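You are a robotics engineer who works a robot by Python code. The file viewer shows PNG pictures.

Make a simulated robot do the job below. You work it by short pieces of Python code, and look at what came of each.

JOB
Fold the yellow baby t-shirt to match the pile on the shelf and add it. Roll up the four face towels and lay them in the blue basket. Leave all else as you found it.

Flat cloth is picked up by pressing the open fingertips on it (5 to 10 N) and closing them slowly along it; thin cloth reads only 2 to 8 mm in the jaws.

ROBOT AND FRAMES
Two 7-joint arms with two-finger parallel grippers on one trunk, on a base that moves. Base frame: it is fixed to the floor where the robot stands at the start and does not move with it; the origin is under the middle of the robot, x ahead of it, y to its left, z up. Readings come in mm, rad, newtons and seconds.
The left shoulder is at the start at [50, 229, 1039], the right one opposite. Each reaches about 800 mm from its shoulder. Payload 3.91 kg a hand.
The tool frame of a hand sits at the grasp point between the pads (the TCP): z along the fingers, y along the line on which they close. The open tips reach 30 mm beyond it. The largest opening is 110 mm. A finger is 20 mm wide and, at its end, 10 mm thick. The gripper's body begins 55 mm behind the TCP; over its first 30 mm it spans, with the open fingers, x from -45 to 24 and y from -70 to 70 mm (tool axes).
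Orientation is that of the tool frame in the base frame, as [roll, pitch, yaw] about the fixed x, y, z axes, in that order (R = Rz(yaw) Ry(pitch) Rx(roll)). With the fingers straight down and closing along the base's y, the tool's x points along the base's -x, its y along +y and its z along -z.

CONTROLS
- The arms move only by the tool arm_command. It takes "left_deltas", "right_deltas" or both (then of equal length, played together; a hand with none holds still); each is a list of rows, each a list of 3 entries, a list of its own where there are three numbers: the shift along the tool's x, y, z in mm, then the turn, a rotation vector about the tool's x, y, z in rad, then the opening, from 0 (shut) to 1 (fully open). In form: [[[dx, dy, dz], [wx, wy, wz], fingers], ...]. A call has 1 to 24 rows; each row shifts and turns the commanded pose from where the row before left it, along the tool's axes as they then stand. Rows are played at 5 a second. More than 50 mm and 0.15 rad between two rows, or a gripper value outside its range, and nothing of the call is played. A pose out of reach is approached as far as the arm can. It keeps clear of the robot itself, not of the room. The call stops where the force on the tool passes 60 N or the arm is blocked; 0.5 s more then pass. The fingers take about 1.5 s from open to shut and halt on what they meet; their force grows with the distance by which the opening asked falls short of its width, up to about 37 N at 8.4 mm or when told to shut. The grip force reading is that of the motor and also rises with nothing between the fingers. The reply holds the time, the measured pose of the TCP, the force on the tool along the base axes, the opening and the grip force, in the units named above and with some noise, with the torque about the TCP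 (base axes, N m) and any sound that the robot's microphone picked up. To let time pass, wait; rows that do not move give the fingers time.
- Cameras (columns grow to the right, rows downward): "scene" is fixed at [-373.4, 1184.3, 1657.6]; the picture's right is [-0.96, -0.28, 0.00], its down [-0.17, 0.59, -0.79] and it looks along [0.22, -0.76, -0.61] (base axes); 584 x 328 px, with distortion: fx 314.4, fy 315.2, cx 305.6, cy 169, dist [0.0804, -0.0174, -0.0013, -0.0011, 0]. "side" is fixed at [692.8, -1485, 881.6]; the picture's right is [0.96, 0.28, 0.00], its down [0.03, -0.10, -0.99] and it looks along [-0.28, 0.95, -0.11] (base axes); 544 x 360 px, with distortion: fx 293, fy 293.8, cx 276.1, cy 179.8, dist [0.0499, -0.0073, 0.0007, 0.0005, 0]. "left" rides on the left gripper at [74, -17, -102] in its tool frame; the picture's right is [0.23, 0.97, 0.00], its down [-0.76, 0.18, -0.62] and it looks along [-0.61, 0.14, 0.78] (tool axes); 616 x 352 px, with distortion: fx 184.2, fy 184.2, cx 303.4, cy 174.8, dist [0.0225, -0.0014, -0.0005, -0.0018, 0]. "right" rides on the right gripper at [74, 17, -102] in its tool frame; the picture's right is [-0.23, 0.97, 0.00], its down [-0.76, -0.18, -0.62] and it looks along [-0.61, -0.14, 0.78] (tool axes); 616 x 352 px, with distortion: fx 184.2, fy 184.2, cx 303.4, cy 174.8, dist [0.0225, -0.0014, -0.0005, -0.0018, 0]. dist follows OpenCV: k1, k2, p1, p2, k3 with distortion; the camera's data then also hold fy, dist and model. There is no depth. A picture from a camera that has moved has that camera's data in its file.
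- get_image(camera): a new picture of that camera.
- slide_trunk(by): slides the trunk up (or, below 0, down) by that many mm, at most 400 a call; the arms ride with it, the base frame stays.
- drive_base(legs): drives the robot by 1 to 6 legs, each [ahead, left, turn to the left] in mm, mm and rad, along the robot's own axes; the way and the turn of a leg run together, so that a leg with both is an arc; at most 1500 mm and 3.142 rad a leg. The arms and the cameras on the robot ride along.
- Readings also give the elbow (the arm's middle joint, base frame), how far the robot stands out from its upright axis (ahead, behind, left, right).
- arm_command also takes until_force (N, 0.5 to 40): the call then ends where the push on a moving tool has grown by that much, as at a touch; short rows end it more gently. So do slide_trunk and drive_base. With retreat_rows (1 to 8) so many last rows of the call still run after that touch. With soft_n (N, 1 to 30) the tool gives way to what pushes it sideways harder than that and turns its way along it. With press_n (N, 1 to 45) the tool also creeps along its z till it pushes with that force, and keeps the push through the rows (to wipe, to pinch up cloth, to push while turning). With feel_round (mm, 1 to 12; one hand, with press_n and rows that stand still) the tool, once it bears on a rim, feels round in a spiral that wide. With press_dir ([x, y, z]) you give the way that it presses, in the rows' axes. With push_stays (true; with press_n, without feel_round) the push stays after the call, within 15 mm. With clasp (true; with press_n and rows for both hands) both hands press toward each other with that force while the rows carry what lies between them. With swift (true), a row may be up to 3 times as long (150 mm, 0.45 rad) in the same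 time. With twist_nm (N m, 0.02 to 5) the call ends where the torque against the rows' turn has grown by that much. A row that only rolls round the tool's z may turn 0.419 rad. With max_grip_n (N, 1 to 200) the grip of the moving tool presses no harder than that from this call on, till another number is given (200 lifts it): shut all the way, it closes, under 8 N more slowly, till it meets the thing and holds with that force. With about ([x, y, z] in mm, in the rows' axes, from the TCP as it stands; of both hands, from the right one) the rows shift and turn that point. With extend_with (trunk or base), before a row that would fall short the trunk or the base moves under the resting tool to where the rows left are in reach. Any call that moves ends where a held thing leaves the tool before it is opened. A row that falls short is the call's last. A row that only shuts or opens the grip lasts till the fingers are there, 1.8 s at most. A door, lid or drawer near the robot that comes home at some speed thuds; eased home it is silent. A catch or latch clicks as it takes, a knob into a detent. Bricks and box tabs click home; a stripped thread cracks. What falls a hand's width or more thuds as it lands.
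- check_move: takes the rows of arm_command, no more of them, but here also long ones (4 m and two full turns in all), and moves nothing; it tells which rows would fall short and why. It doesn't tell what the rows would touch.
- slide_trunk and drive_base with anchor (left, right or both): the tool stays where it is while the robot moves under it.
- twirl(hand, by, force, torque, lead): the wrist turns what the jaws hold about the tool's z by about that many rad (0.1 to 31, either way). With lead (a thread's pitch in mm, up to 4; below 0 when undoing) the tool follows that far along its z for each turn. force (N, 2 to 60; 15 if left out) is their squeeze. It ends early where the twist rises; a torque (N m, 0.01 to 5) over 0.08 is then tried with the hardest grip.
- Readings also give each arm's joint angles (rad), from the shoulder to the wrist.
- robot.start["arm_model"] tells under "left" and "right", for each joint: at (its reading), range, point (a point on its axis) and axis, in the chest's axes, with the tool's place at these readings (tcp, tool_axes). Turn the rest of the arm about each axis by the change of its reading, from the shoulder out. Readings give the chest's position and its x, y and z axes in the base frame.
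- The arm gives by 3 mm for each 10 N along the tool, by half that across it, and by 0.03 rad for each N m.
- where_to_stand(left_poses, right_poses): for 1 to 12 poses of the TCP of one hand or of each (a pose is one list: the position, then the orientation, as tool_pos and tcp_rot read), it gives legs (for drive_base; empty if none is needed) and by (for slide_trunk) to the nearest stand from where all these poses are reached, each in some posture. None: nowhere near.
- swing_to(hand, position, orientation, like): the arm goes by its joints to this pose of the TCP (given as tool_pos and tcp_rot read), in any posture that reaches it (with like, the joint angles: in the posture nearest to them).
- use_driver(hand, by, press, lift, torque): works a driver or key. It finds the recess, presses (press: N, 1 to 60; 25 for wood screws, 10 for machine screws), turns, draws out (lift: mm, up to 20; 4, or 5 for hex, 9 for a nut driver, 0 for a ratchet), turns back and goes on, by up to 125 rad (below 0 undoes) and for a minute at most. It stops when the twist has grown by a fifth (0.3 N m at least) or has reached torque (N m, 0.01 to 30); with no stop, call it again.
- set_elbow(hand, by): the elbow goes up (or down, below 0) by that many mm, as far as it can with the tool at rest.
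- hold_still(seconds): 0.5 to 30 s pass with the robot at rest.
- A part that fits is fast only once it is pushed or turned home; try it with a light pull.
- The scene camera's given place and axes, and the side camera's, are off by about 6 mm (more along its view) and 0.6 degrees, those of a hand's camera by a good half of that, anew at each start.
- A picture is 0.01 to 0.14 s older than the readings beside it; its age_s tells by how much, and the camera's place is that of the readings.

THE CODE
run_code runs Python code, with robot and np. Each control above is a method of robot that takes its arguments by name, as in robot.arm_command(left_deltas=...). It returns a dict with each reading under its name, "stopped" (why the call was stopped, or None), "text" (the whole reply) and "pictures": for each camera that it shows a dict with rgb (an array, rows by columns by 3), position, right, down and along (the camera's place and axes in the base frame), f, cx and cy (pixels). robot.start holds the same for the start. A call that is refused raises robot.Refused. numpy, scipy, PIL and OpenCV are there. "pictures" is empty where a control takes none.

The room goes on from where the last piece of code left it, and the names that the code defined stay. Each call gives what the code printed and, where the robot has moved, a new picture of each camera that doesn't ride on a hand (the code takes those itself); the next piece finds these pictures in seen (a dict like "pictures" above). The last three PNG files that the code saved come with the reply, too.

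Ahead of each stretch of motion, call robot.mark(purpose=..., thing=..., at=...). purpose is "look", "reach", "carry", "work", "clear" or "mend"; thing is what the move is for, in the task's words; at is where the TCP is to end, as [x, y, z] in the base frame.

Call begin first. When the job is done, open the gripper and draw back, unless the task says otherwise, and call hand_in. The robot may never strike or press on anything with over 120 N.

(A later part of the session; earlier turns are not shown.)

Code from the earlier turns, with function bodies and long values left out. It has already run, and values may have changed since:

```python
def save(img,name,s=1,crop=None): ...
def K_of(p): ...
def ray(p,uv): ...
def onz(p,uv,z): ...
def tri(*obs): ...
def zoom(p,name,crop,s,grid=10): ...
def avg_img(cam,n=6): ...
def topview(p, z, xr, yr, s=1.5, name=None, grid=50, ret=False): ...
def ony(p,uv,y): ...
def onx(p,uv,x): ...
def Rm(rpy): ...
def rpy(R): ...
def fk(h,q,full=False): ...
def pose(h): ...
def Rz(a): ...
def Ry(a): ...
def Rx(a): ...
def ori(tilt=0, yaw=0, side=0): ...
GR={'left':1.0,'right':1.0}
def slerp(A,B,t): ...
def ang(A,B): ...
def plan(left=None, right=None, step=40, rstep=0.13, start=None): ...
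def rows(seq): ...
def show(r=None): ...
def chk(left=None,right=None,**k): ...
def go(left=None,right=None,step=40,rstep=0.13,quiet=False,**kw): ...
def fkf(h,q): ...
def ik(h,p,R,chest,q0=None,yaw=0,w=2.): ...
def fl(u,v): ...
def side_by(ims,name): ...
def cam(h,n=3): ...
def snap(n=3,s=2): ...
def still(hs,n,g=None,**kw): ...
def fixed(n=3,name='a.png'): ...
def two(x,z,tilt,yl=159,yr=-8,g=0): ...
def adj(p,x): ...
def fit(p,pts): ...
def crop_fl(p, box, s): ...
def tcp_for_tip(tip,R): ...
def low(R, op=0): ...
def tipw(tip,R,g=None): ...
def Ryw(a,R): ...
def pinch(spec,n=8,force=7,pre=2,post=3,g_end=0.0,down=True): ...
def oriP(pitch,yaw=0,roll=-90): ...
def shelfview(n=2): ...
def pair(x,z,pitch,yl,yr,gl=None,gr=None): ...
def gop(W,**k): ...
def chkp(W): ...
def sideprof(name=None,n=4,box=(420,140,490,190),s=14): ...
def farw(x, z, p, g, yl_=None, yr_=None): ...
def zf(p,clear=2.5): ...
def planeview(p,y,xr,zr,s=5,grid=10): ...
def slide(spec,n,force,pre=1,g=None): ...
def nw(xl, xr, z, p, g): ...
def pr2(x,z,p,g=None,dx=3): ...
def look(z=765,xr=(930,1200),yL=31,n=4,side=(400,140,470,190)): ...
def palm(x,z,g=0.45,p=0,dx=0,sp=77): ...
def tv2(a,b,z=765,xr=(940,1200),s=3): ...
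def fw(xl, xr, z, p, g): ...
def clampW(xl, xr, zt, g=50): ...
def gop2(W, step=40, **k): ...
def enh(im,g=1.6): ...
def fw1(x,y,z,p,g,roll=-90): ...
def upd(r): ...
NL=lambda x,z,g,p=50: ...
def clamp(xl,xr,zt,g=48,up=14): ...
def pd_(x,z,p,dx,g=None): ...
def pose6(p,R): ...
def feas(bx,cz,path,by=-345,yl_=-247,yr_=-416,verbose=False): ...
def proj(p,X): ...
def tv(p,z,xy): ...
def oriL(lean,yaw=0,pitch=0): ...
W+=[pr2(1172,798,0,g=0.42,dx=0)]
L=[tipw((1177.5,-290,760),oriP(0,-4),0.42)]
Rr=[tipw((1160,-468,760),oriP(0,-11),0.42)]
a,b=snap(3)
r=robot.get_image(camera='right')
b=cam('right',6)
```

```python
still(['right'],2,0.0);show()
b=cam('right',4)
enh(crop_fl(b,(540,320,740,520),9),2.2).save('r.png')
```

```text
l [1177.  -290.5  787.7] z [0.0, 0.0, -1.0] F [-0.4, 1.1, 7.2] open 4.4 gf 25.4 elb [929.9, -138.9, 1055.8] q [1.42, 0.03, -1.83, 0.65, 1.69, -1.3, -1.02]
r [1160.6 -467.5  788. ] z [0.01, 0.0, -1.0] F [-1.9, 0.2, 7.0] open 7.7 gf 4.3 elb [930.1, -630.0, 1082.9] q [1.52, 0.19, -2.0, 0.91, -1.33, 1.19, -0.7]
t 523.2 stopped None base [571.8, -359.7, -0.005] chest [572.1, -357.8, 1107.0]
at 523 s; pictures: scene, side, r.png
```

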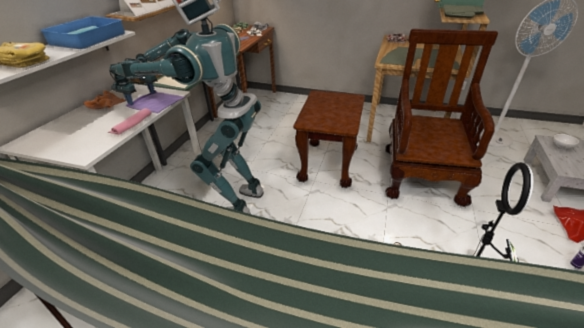

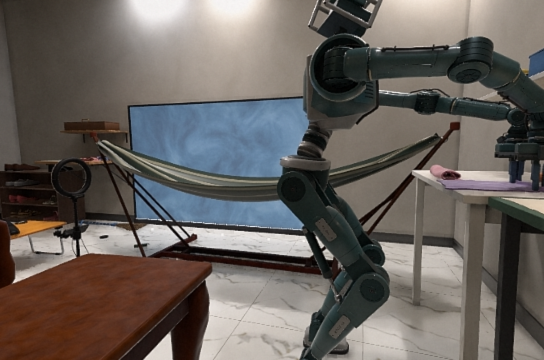

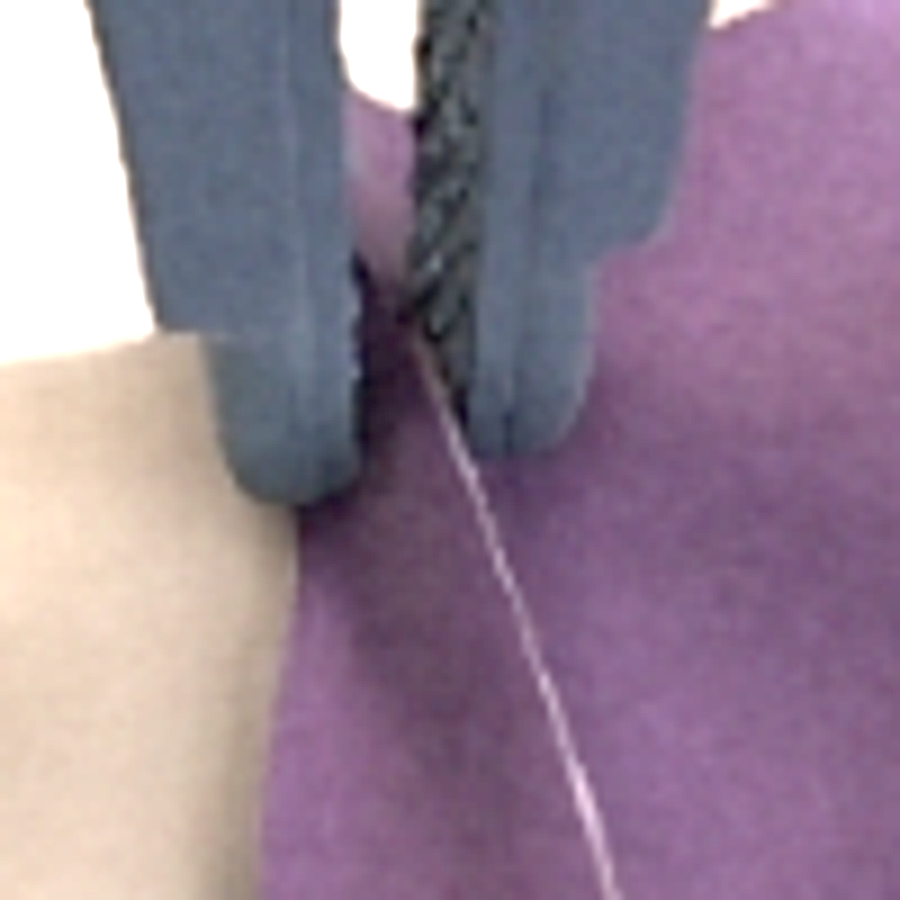

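```python
robot.mark(purpose="mend",thing="purple face towel",at=pose('right')[0].round().tolist())
Z=[0,0,0]
r=upd(robot.arm_command(right_deltas=[[Z,Z,0.12],[Z,Z,0.0],[Z,Z,0.0]]));GR['right']=0.0;show()
b=cam('right',4)
enh(crop_fl(b,(540,320,740,520),9),2.2).save('r.png')
```

```text
l [1177.2 -290.5  787.7] z [0.0, 0.0, -1.0] F [-0.8, 1.0, 7.7] open 4.4 gf 25.3 elb [929.9, -138.9, 1055.8] q [1.42, 0.03, -1.83, 0.65, 1.69, -1.3, -1.02]
r [1161.  -466.7  789.1] z [0.01, 0.0, -1.0] F [-0.3, 0.1, 1.6] open 4.8 gf 9.3 elb [930.1, -630.0, 1084.0] q [1.52, 0.2, -2.0, 0.92, -1.34, 1.18, -0.69]
t 530.0 stopped None base [571.8, -359.7, -0.005] chest [572.5, -357.9, 1107.0]
at 530 s; pictures: scene, side, r.png
```

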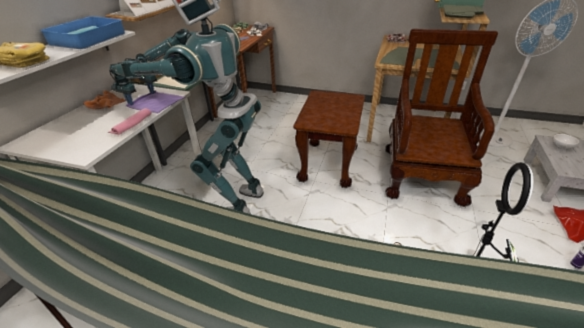

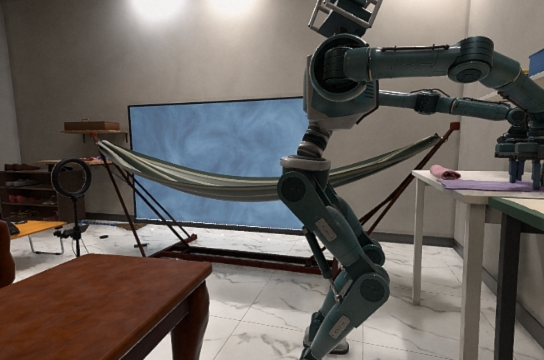

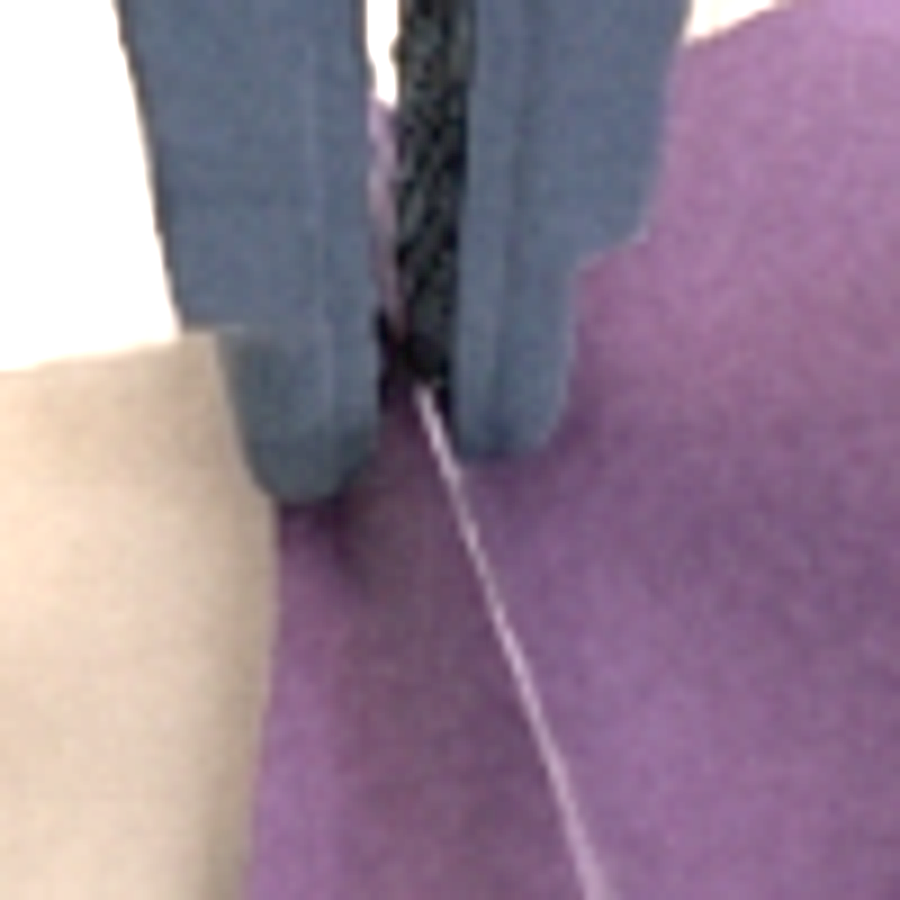

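```python
yl,yr=-285,-462.5
WL=[tipw((1176,-290,785),oriP(4,-4)),tipw((1160,-288,880),oriP(26,-2)),tipw((1162,-286,960),oriP(46)),tipw((1185,yl,1016),oriP(54))]
WR=[tipw((1162,-467,785),oriP(4,-10)),tipw((1155,-465,880),oriP(26,-5)),tipw((1164,-463.5,960),oriP(46)),tipw((1190,yr,1016),oriP(54))]
chk(left=WL,right=WR)
robot.mark(purpose="work",thing="purple face towel",at=WL[-1][0].round().tolist())
go(left=WL,right=WR,step=[14,26,26,18])
```

```text
every row is in reach
left rows 13 err [ 0.3  0.6 -3.8] ang 0.004
right rows 13 err [ 1.3 -1.1 -6.1] ang 0.007
l [1161.  -284.4 1029.8] z [0.81, 0.0, -0.59] F [0.1, 0.8, 0.8] open 4.2 gf 25.0 elb [894.9, -12.1, 1203.0] q [1.94, 0.45, -1.9, 1.78, 0.89, -1.18, -0.01]
r [1167.  -463.6 1027.5] z [0.8, -0.0, -0.59] F [0.2, 0.0, 0.1] open 4.8 gf 9.6 elb [876.0, -711.9, 1237.1] q [2.08, 0.47, -2.11, 1.79, -2.2, 1.02, 0.05]
t 533.8 stopped None base [571.8, -359.7, -0.005] chest [573.4, -357.7, 1106.9]
at 534 s; pictures: scene, side
```

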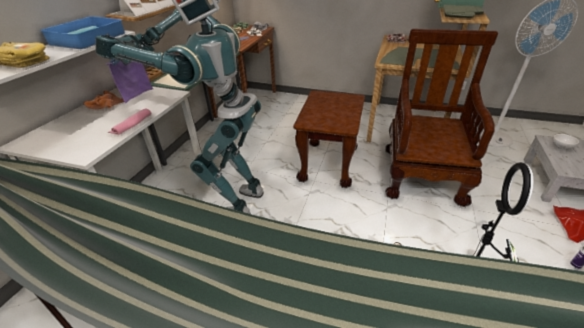

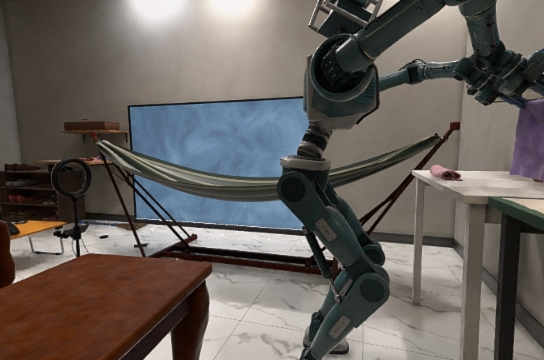

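```python
a,b=snap(3)
S,D=fixed(3,'a.png')
```

```text
at 537 s; pictures: l.png, r.png, a.png
```

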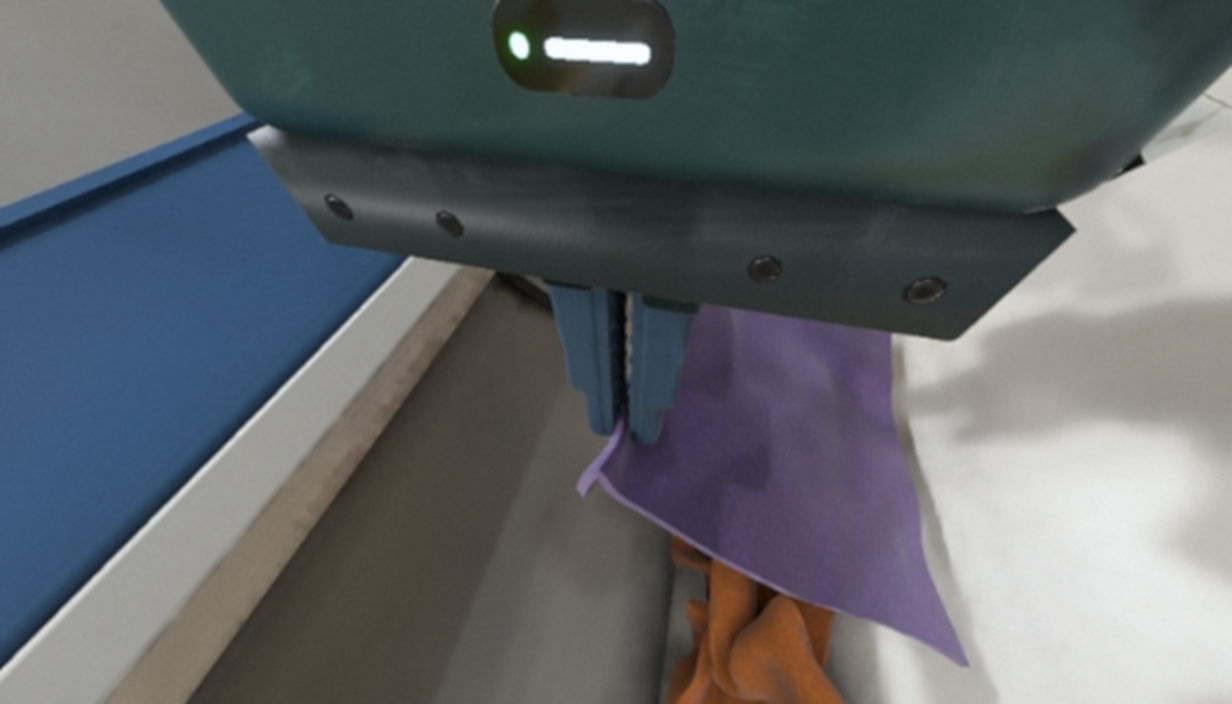

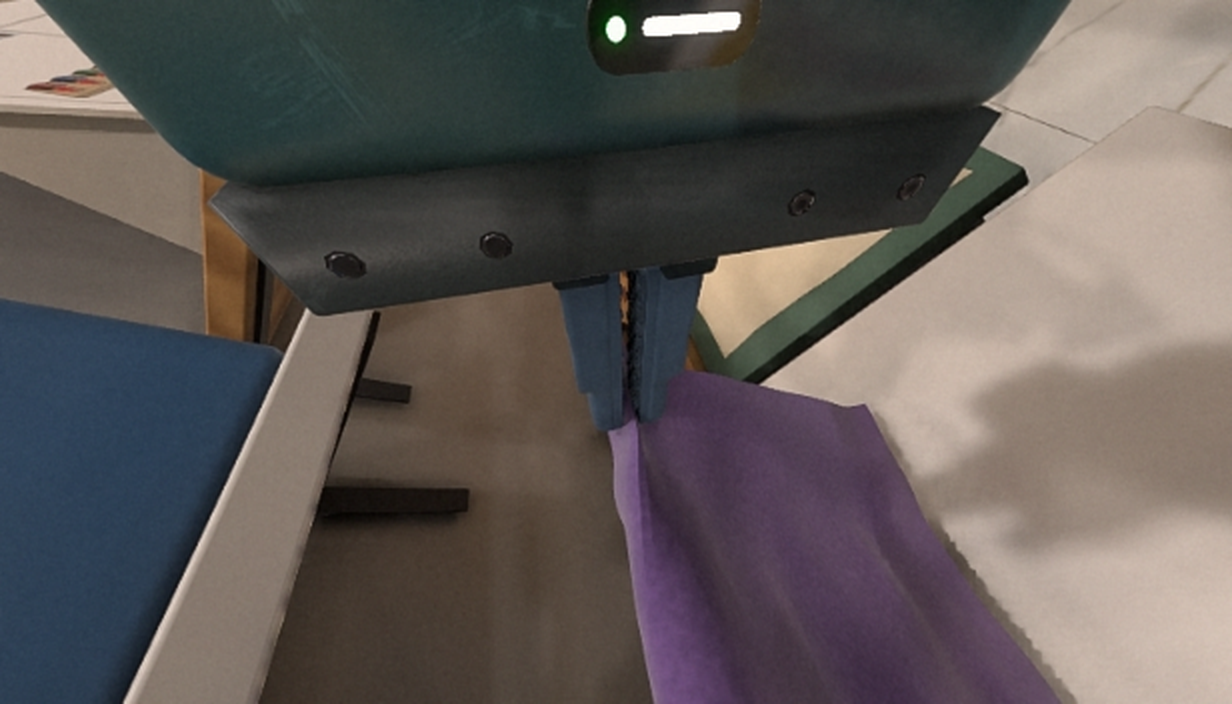

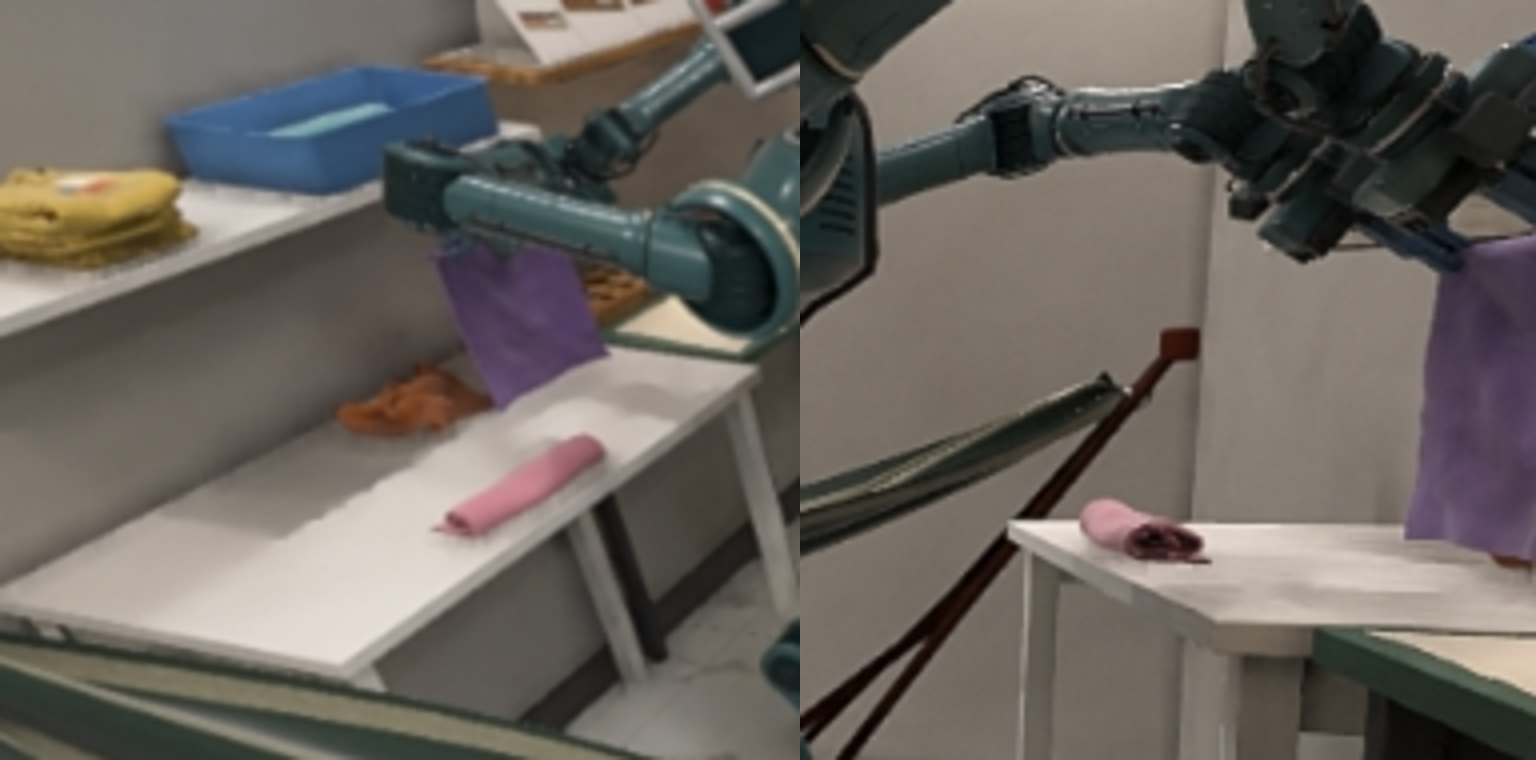

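```python
yl,yr=-284,-463
W=[pr2(1198,1005,54,dx=5),pr2(1181,976,54,dx=5),pr2(1140,931,50,dx=5),pr2(1075,874,42,dx=5),pr2(1010,824,28,dx=6),pr2(962,789,10,dx=7),pr2(972,788,-15,dx=7),pr2(988,782,-35,dx=7),pr2(1000,773,-46,dx=7)]
chkp(W)
robot.mark(purpose="work",thing="purple face towel",at=W[-1][0][0].round().tolist())
gop(W,step=[20,20,30,30,30,25,15,15,10])
a,b=snap(3)
side_by([enh(crop_fl(a,(520,380,720,560),7)),enh(sideprof(None,6,box=(455,168,499,198),s=18))],'a.png')
```

```text
every row is in reach
left rows 24 err [ 0.7 -0.8 -0.1] ang 0.002
right rows 24 err [ 0.  -0.5  0.6] ang 0.003
l [1022.3 -284.8  793.7] z [-0.72, 0.0, -0.69] F [-0.2, -0.1, 1.0] open 4.2 gf 24.2 elb [924.9, -128.0, 1030.0] q [1.34, 0.07, -1.84, 0.7, 2.11, -1.86, -0.93]
r [1028.6 -463.5  794.4] z [-0.72, -0.0, -0.69] F [-0.5, -0.6, 0.1] open 4.6 gf 8.8 elb [927.1, -600.9, 1047.0] q [1.4, 0.1, -2.02, 0.72, -0.89, 1.83, -1.02]
t 542.0 stopped None base [571.7, -359.7, -0.005] chest [573.0, -357.9, 1107.8]
at 542 s; pictures: scene, side, l.png, r.png, a.png
```

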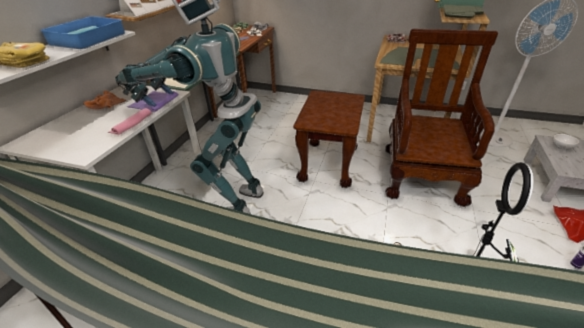

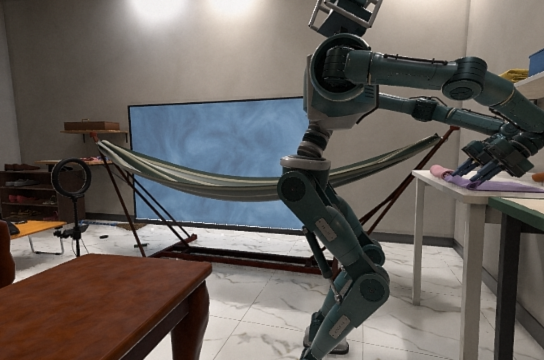

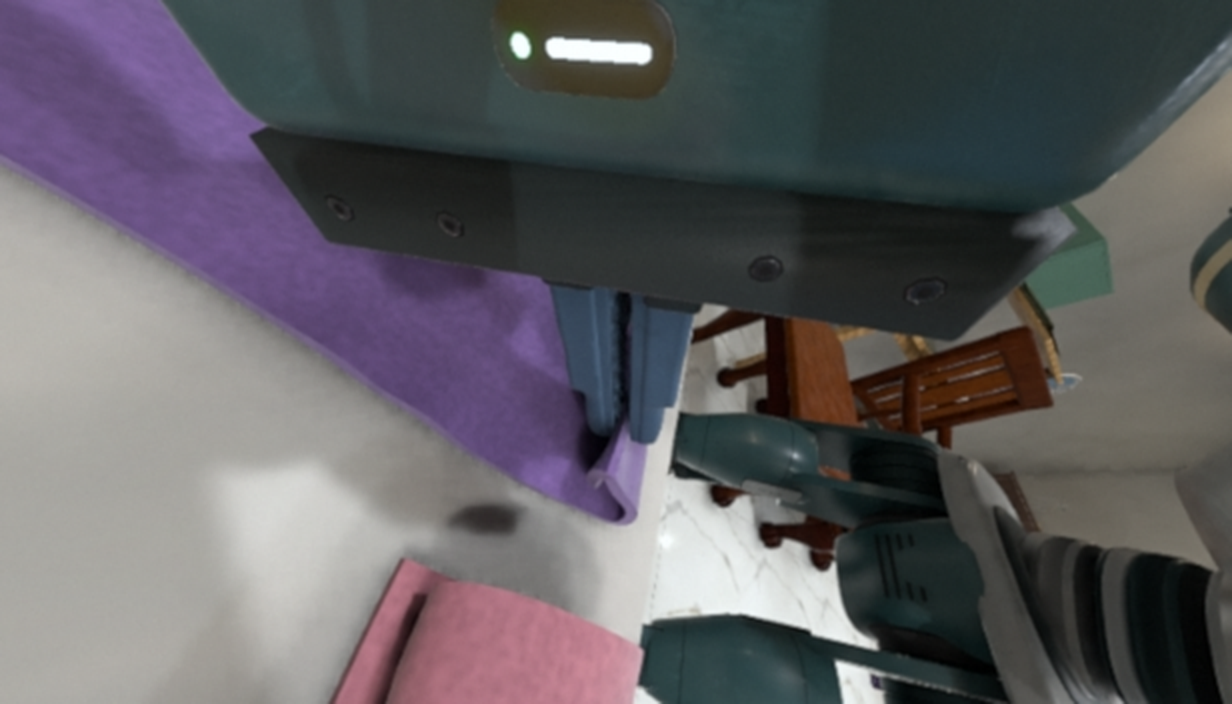

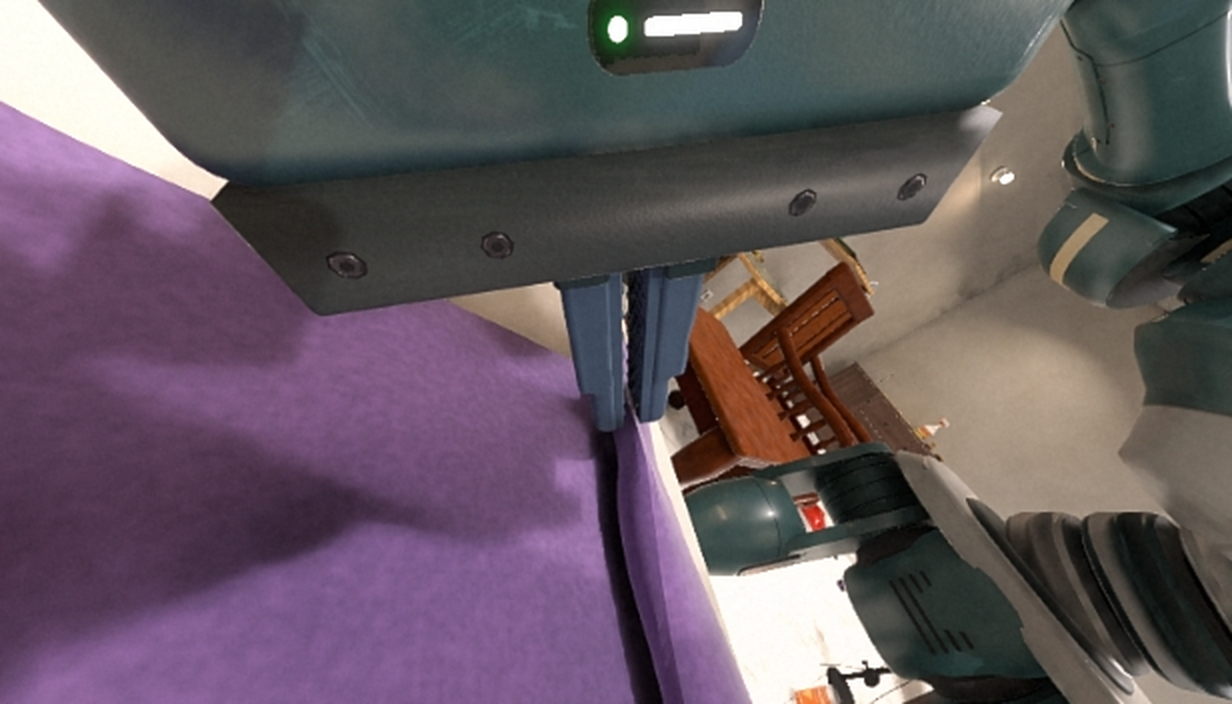

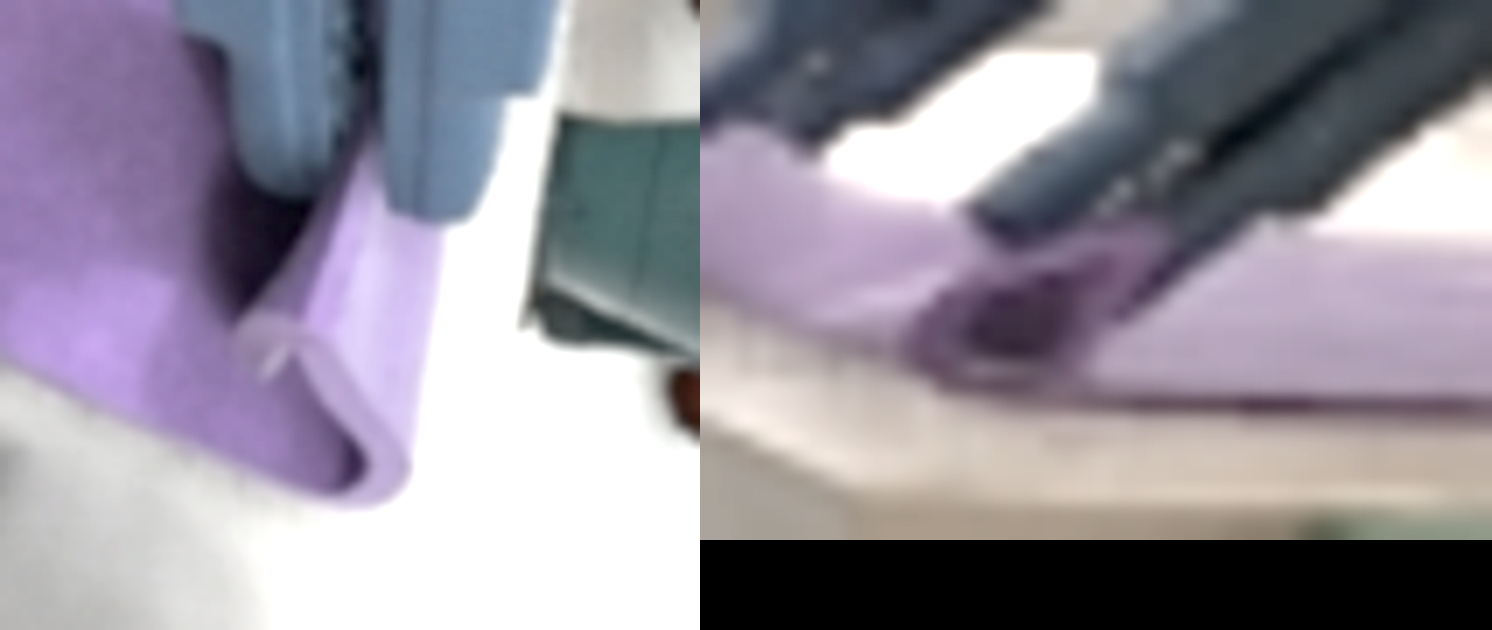

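```python
W=[fw(1005,1011,768.5,-46,0),fw(1010,1016,768,-46,0),fw(1012,1018,768.5,-43,16),fw(1029,1035,772,-32,18),fw(1033,1039,795,-18,34)]
yl,yr=-290,-459
W+=[fw(1005,1012,800,0,48)]
chkp(W)
robot.mark(purpose="work",thing="purple face towel",at=W[-1][0][0].round().tolist())
gop(W,step=[6,6,4,9,15,20])
a,b=snap(4)
side_by([topview(a,763,(930,1200),(-380,-200),s=3,grid=20),topview(b,763,(930,1200),(-540,-360),s=3,grid=20)],'r.png')
side_by([enh(crop_fl(a,(480,440,680,580),7)),enh(sideprof(None,6,box=(455,165,505,200),s=14))],'a.png')
```

```text
every row is in reach
left rows 11 err [-0.4  0.5  0.3] ang 0.005
right rows 11 err [-0.9  0.1 -0.1] ang 0.004
l [ 980.6 -289.5  830.3] z [0.0, -0.0, -1.0] F [-0.5, 0.0, 0.8] open 48.2 gf 0.0 elb [913.0, -16.9, 1131.0] q [1.68, 0.43, -1.98, 1.85, 1.57, -1.19, -0.17]
r [ 987.1 -458.9  829.9] z [0.0, -0.0, -1.0] F [-0.2, 0.2, 0.1] open 47.7 gf 0.0 elb [903.0, -705.0, 1172.0] q [1.84, 0.44, -2.18, 1.87, -1.46, 1.03, -0.25]
t 544.8 stopped None base [571.8, -359.7, -0.005] chest [573.2, -357.9, 1106.4]
at 545 s; pictures: scene, side, l.png, r.png, a.png
```

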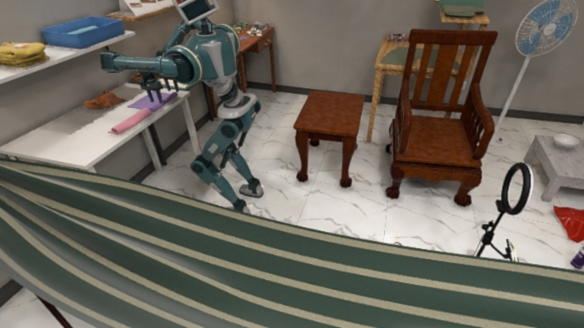

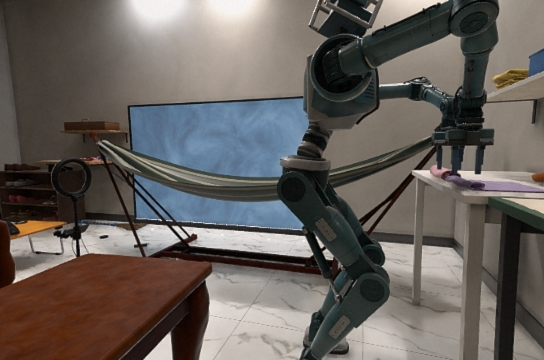

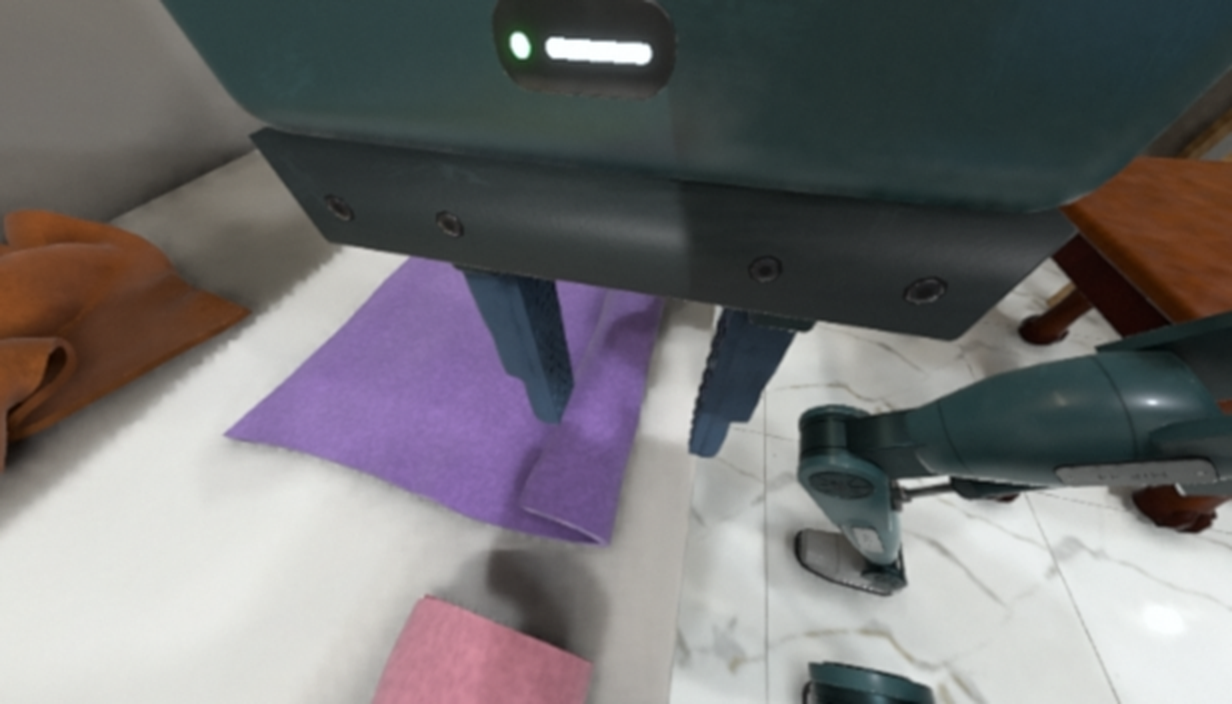

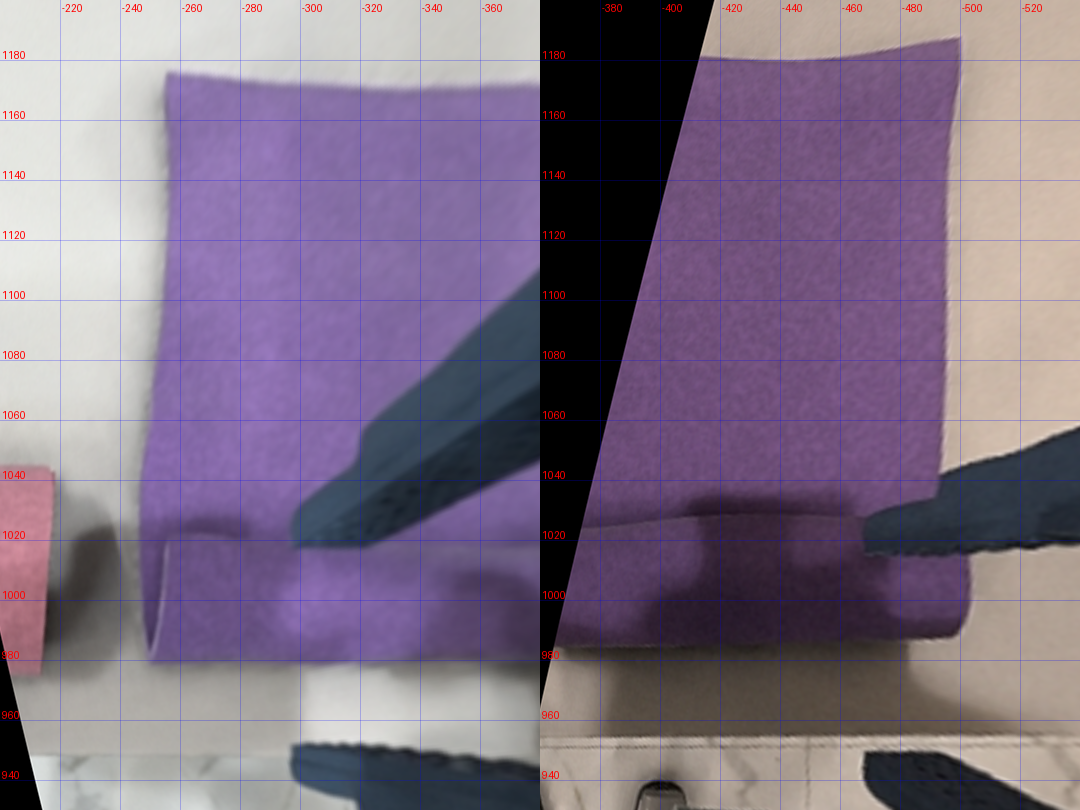

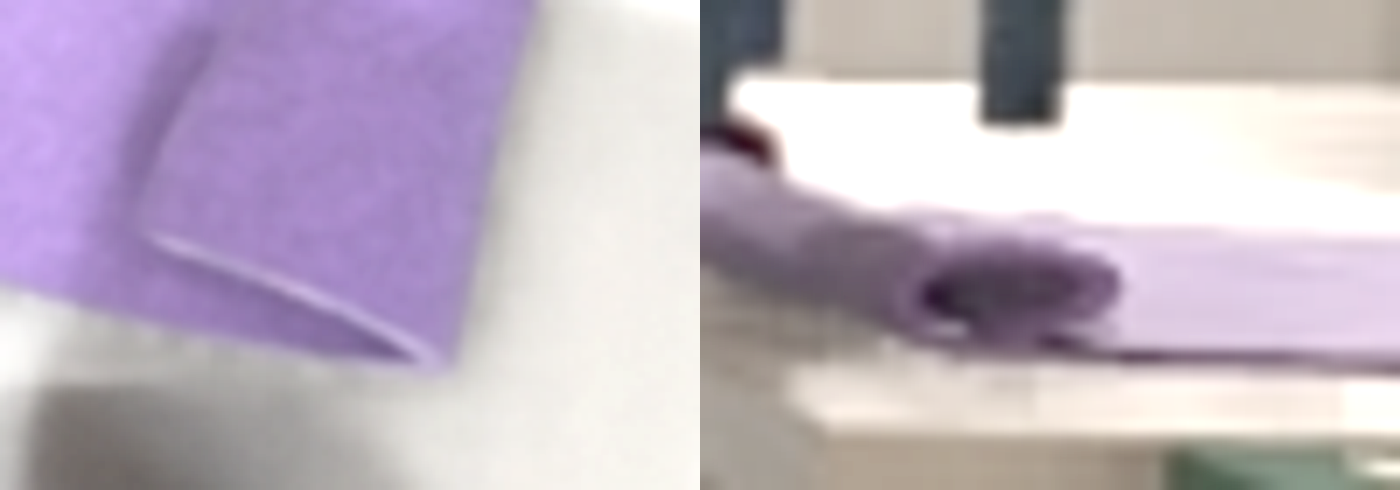

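```python
robot.mark(purpose="reach",thing="purple face towel",at=[932,yl,792])
ok=clamp(1005,1013,765)
print(ok)
a,b=snap(3)
side_by([topview(a,765,(920,1040),(-340,-220),s=5,grid=10),topview(b,765,(920,1040),(-500,-380),s=5,grid=10)],'r.png')
enh(sideprof(None,6,box=(435,160,505,200),s=16)).save('a.png')
```

```text
clamp err [0.5 0.8]
l [ 929.4 -289.7  789.5] z [0.74, -0.0, -0.67] F [0.5, 0.6, 0.5] open 7.7 gf 34.0 elb [927.0, -71.1, 1069.9] q [1.49, 0.24, -2.3, 2.25, 0.34, -1.64, 0.78]
r [ 937.4 -459.   790.5] z [0.74, 0.0, -0.67] F [0.1, 0.4, 0.2] open 6.6 gf 20.3 elb [926.9, -649.1, 1112.3] q [1.64, 0.24, -2.46, 2.3, -2.82, 1.52, 0.91]
t 549.1 stopped None base [571.8, -359.7, -0.005] chest [573.2, -357.9, 1106.9]
True
at 549 s; pictures: scene, side, l.png, r.png, a.png
```

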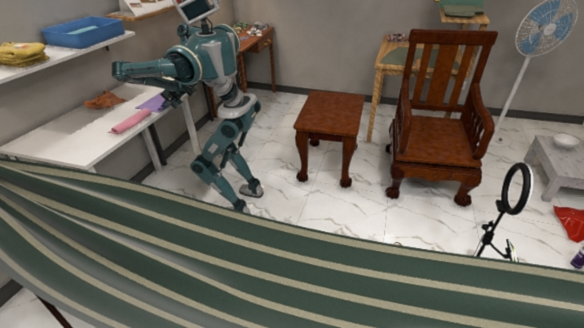

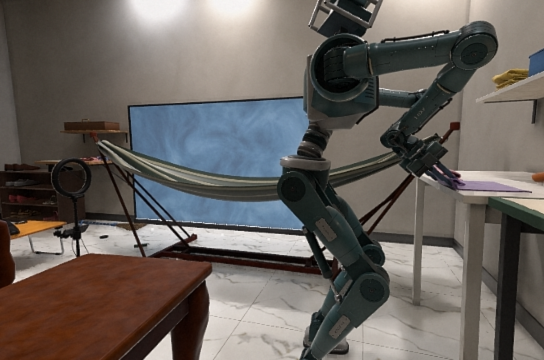

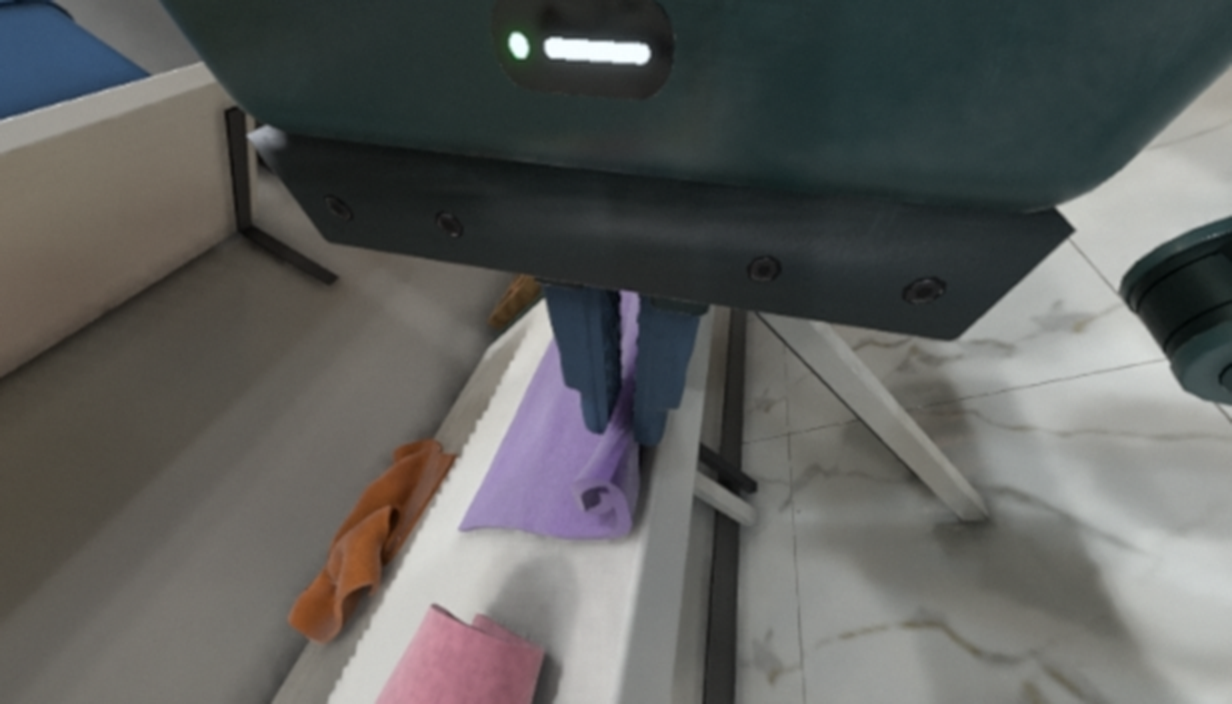

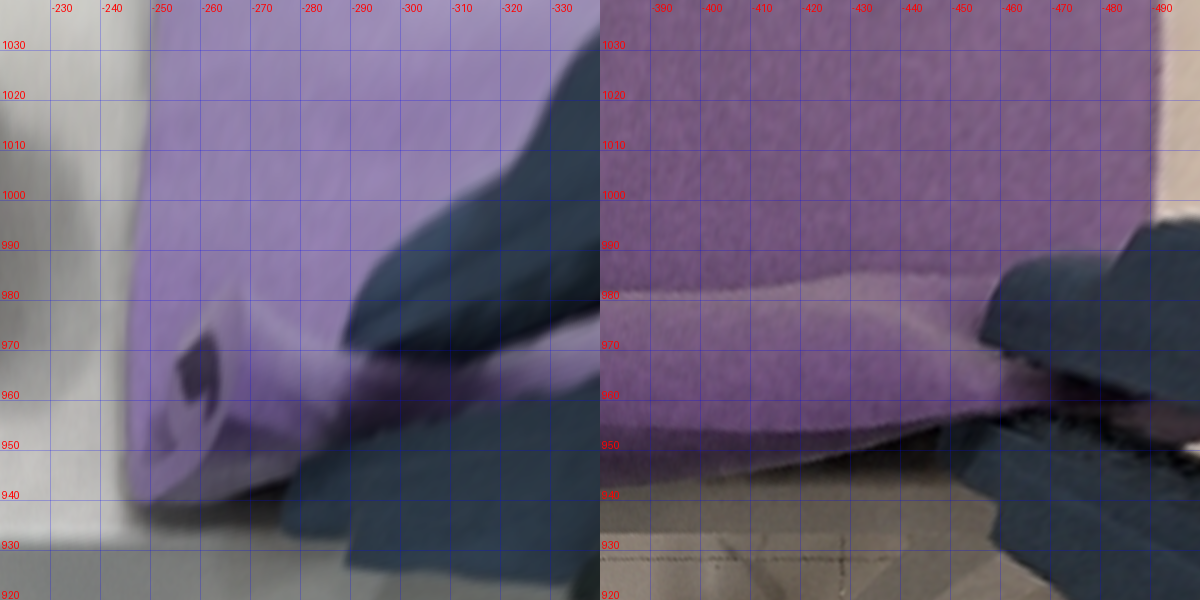

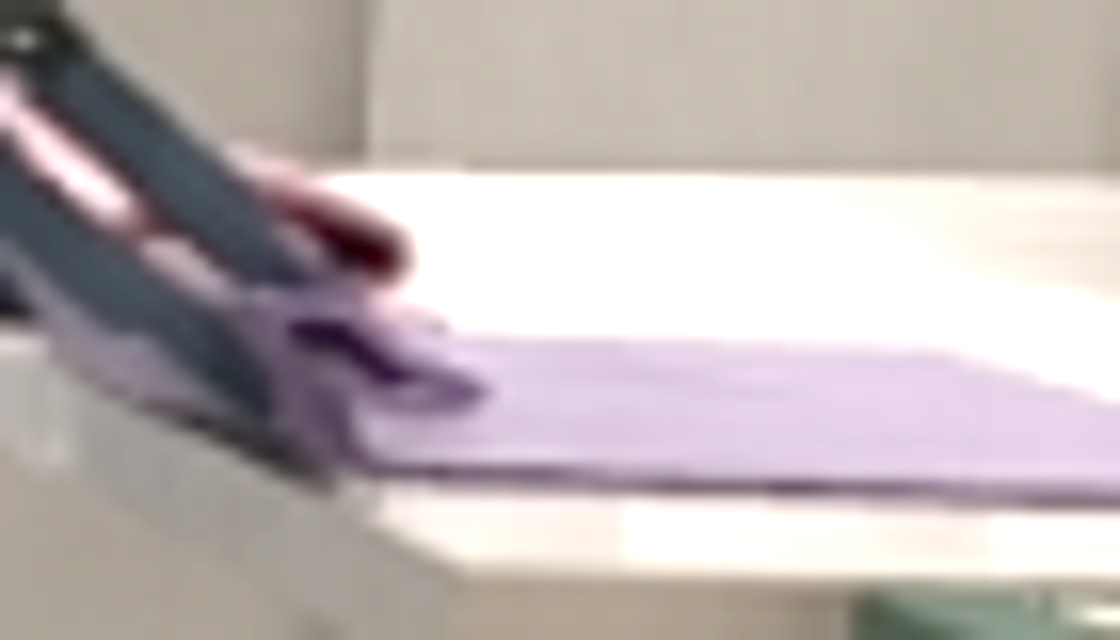

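```python
W=[pr2(961,778,24,dx=8),pr2(970,782,0,dx=8),pr2(979,780,-24,dx=8),pr2(985,775,-46,dx=8),fw(991,999,771,-42,17),fw(1015,1023,771,-28,19),fw(1023,1031,792,-16,32),fw(1000,1008,803,0,48)]
robot.mark(purpose="work",thing="purple face towel",at=W[-1][0][0].round().tolist())
gop(W,step=[10,10,10,10,4,9,15,20],rstep=0.145)
a,b=snap(4)
side_by([topview(a,765,(930,1200),(-380,-200),s=3,grid=20),topview(b,765,(930,1200),(-540,-360),s=3,grid=20)],'r.png')
side_by([enh(crop_fl(a,(480,440,680,580),7)),enh(sideprof(None,6,box=(455,165,505,200),s=14))],'a.png')
```

```text
left rows 20 err [ 0.2 -0.2  0.7] ang 0.003
right rows 20 err [ 1.  -0.2  0.5] ang 0.006
l [ 976.2 -290.2  833.7] z [-0.0, -0.0, -1.0] F [-0.1, 0.4, 1.0] open 47.7 gf 0.0 elb [913.0, -23.0, 1146.0] q [1.74, 0.41, -2.03, 1.86, 1.61, -1.15, -0.16]
r [ 985.  -459.2  833.5] z [0.0, -0.0, -1.0] F [-0.3, -0.2, 0.0] open 47.7 gf 0.1 elb [902.1, -708.2, 1170.0] q [1.84, 0.45, -2.17, 1.88, -1.47, 1.05, -0.24]
t 553.6 stopped None base [571.8, -359.7, -0.005] chest [573.5, -357.7, 1106.0]
at 554 s; pictures: scene, side, l.png, r.png, a.png
```

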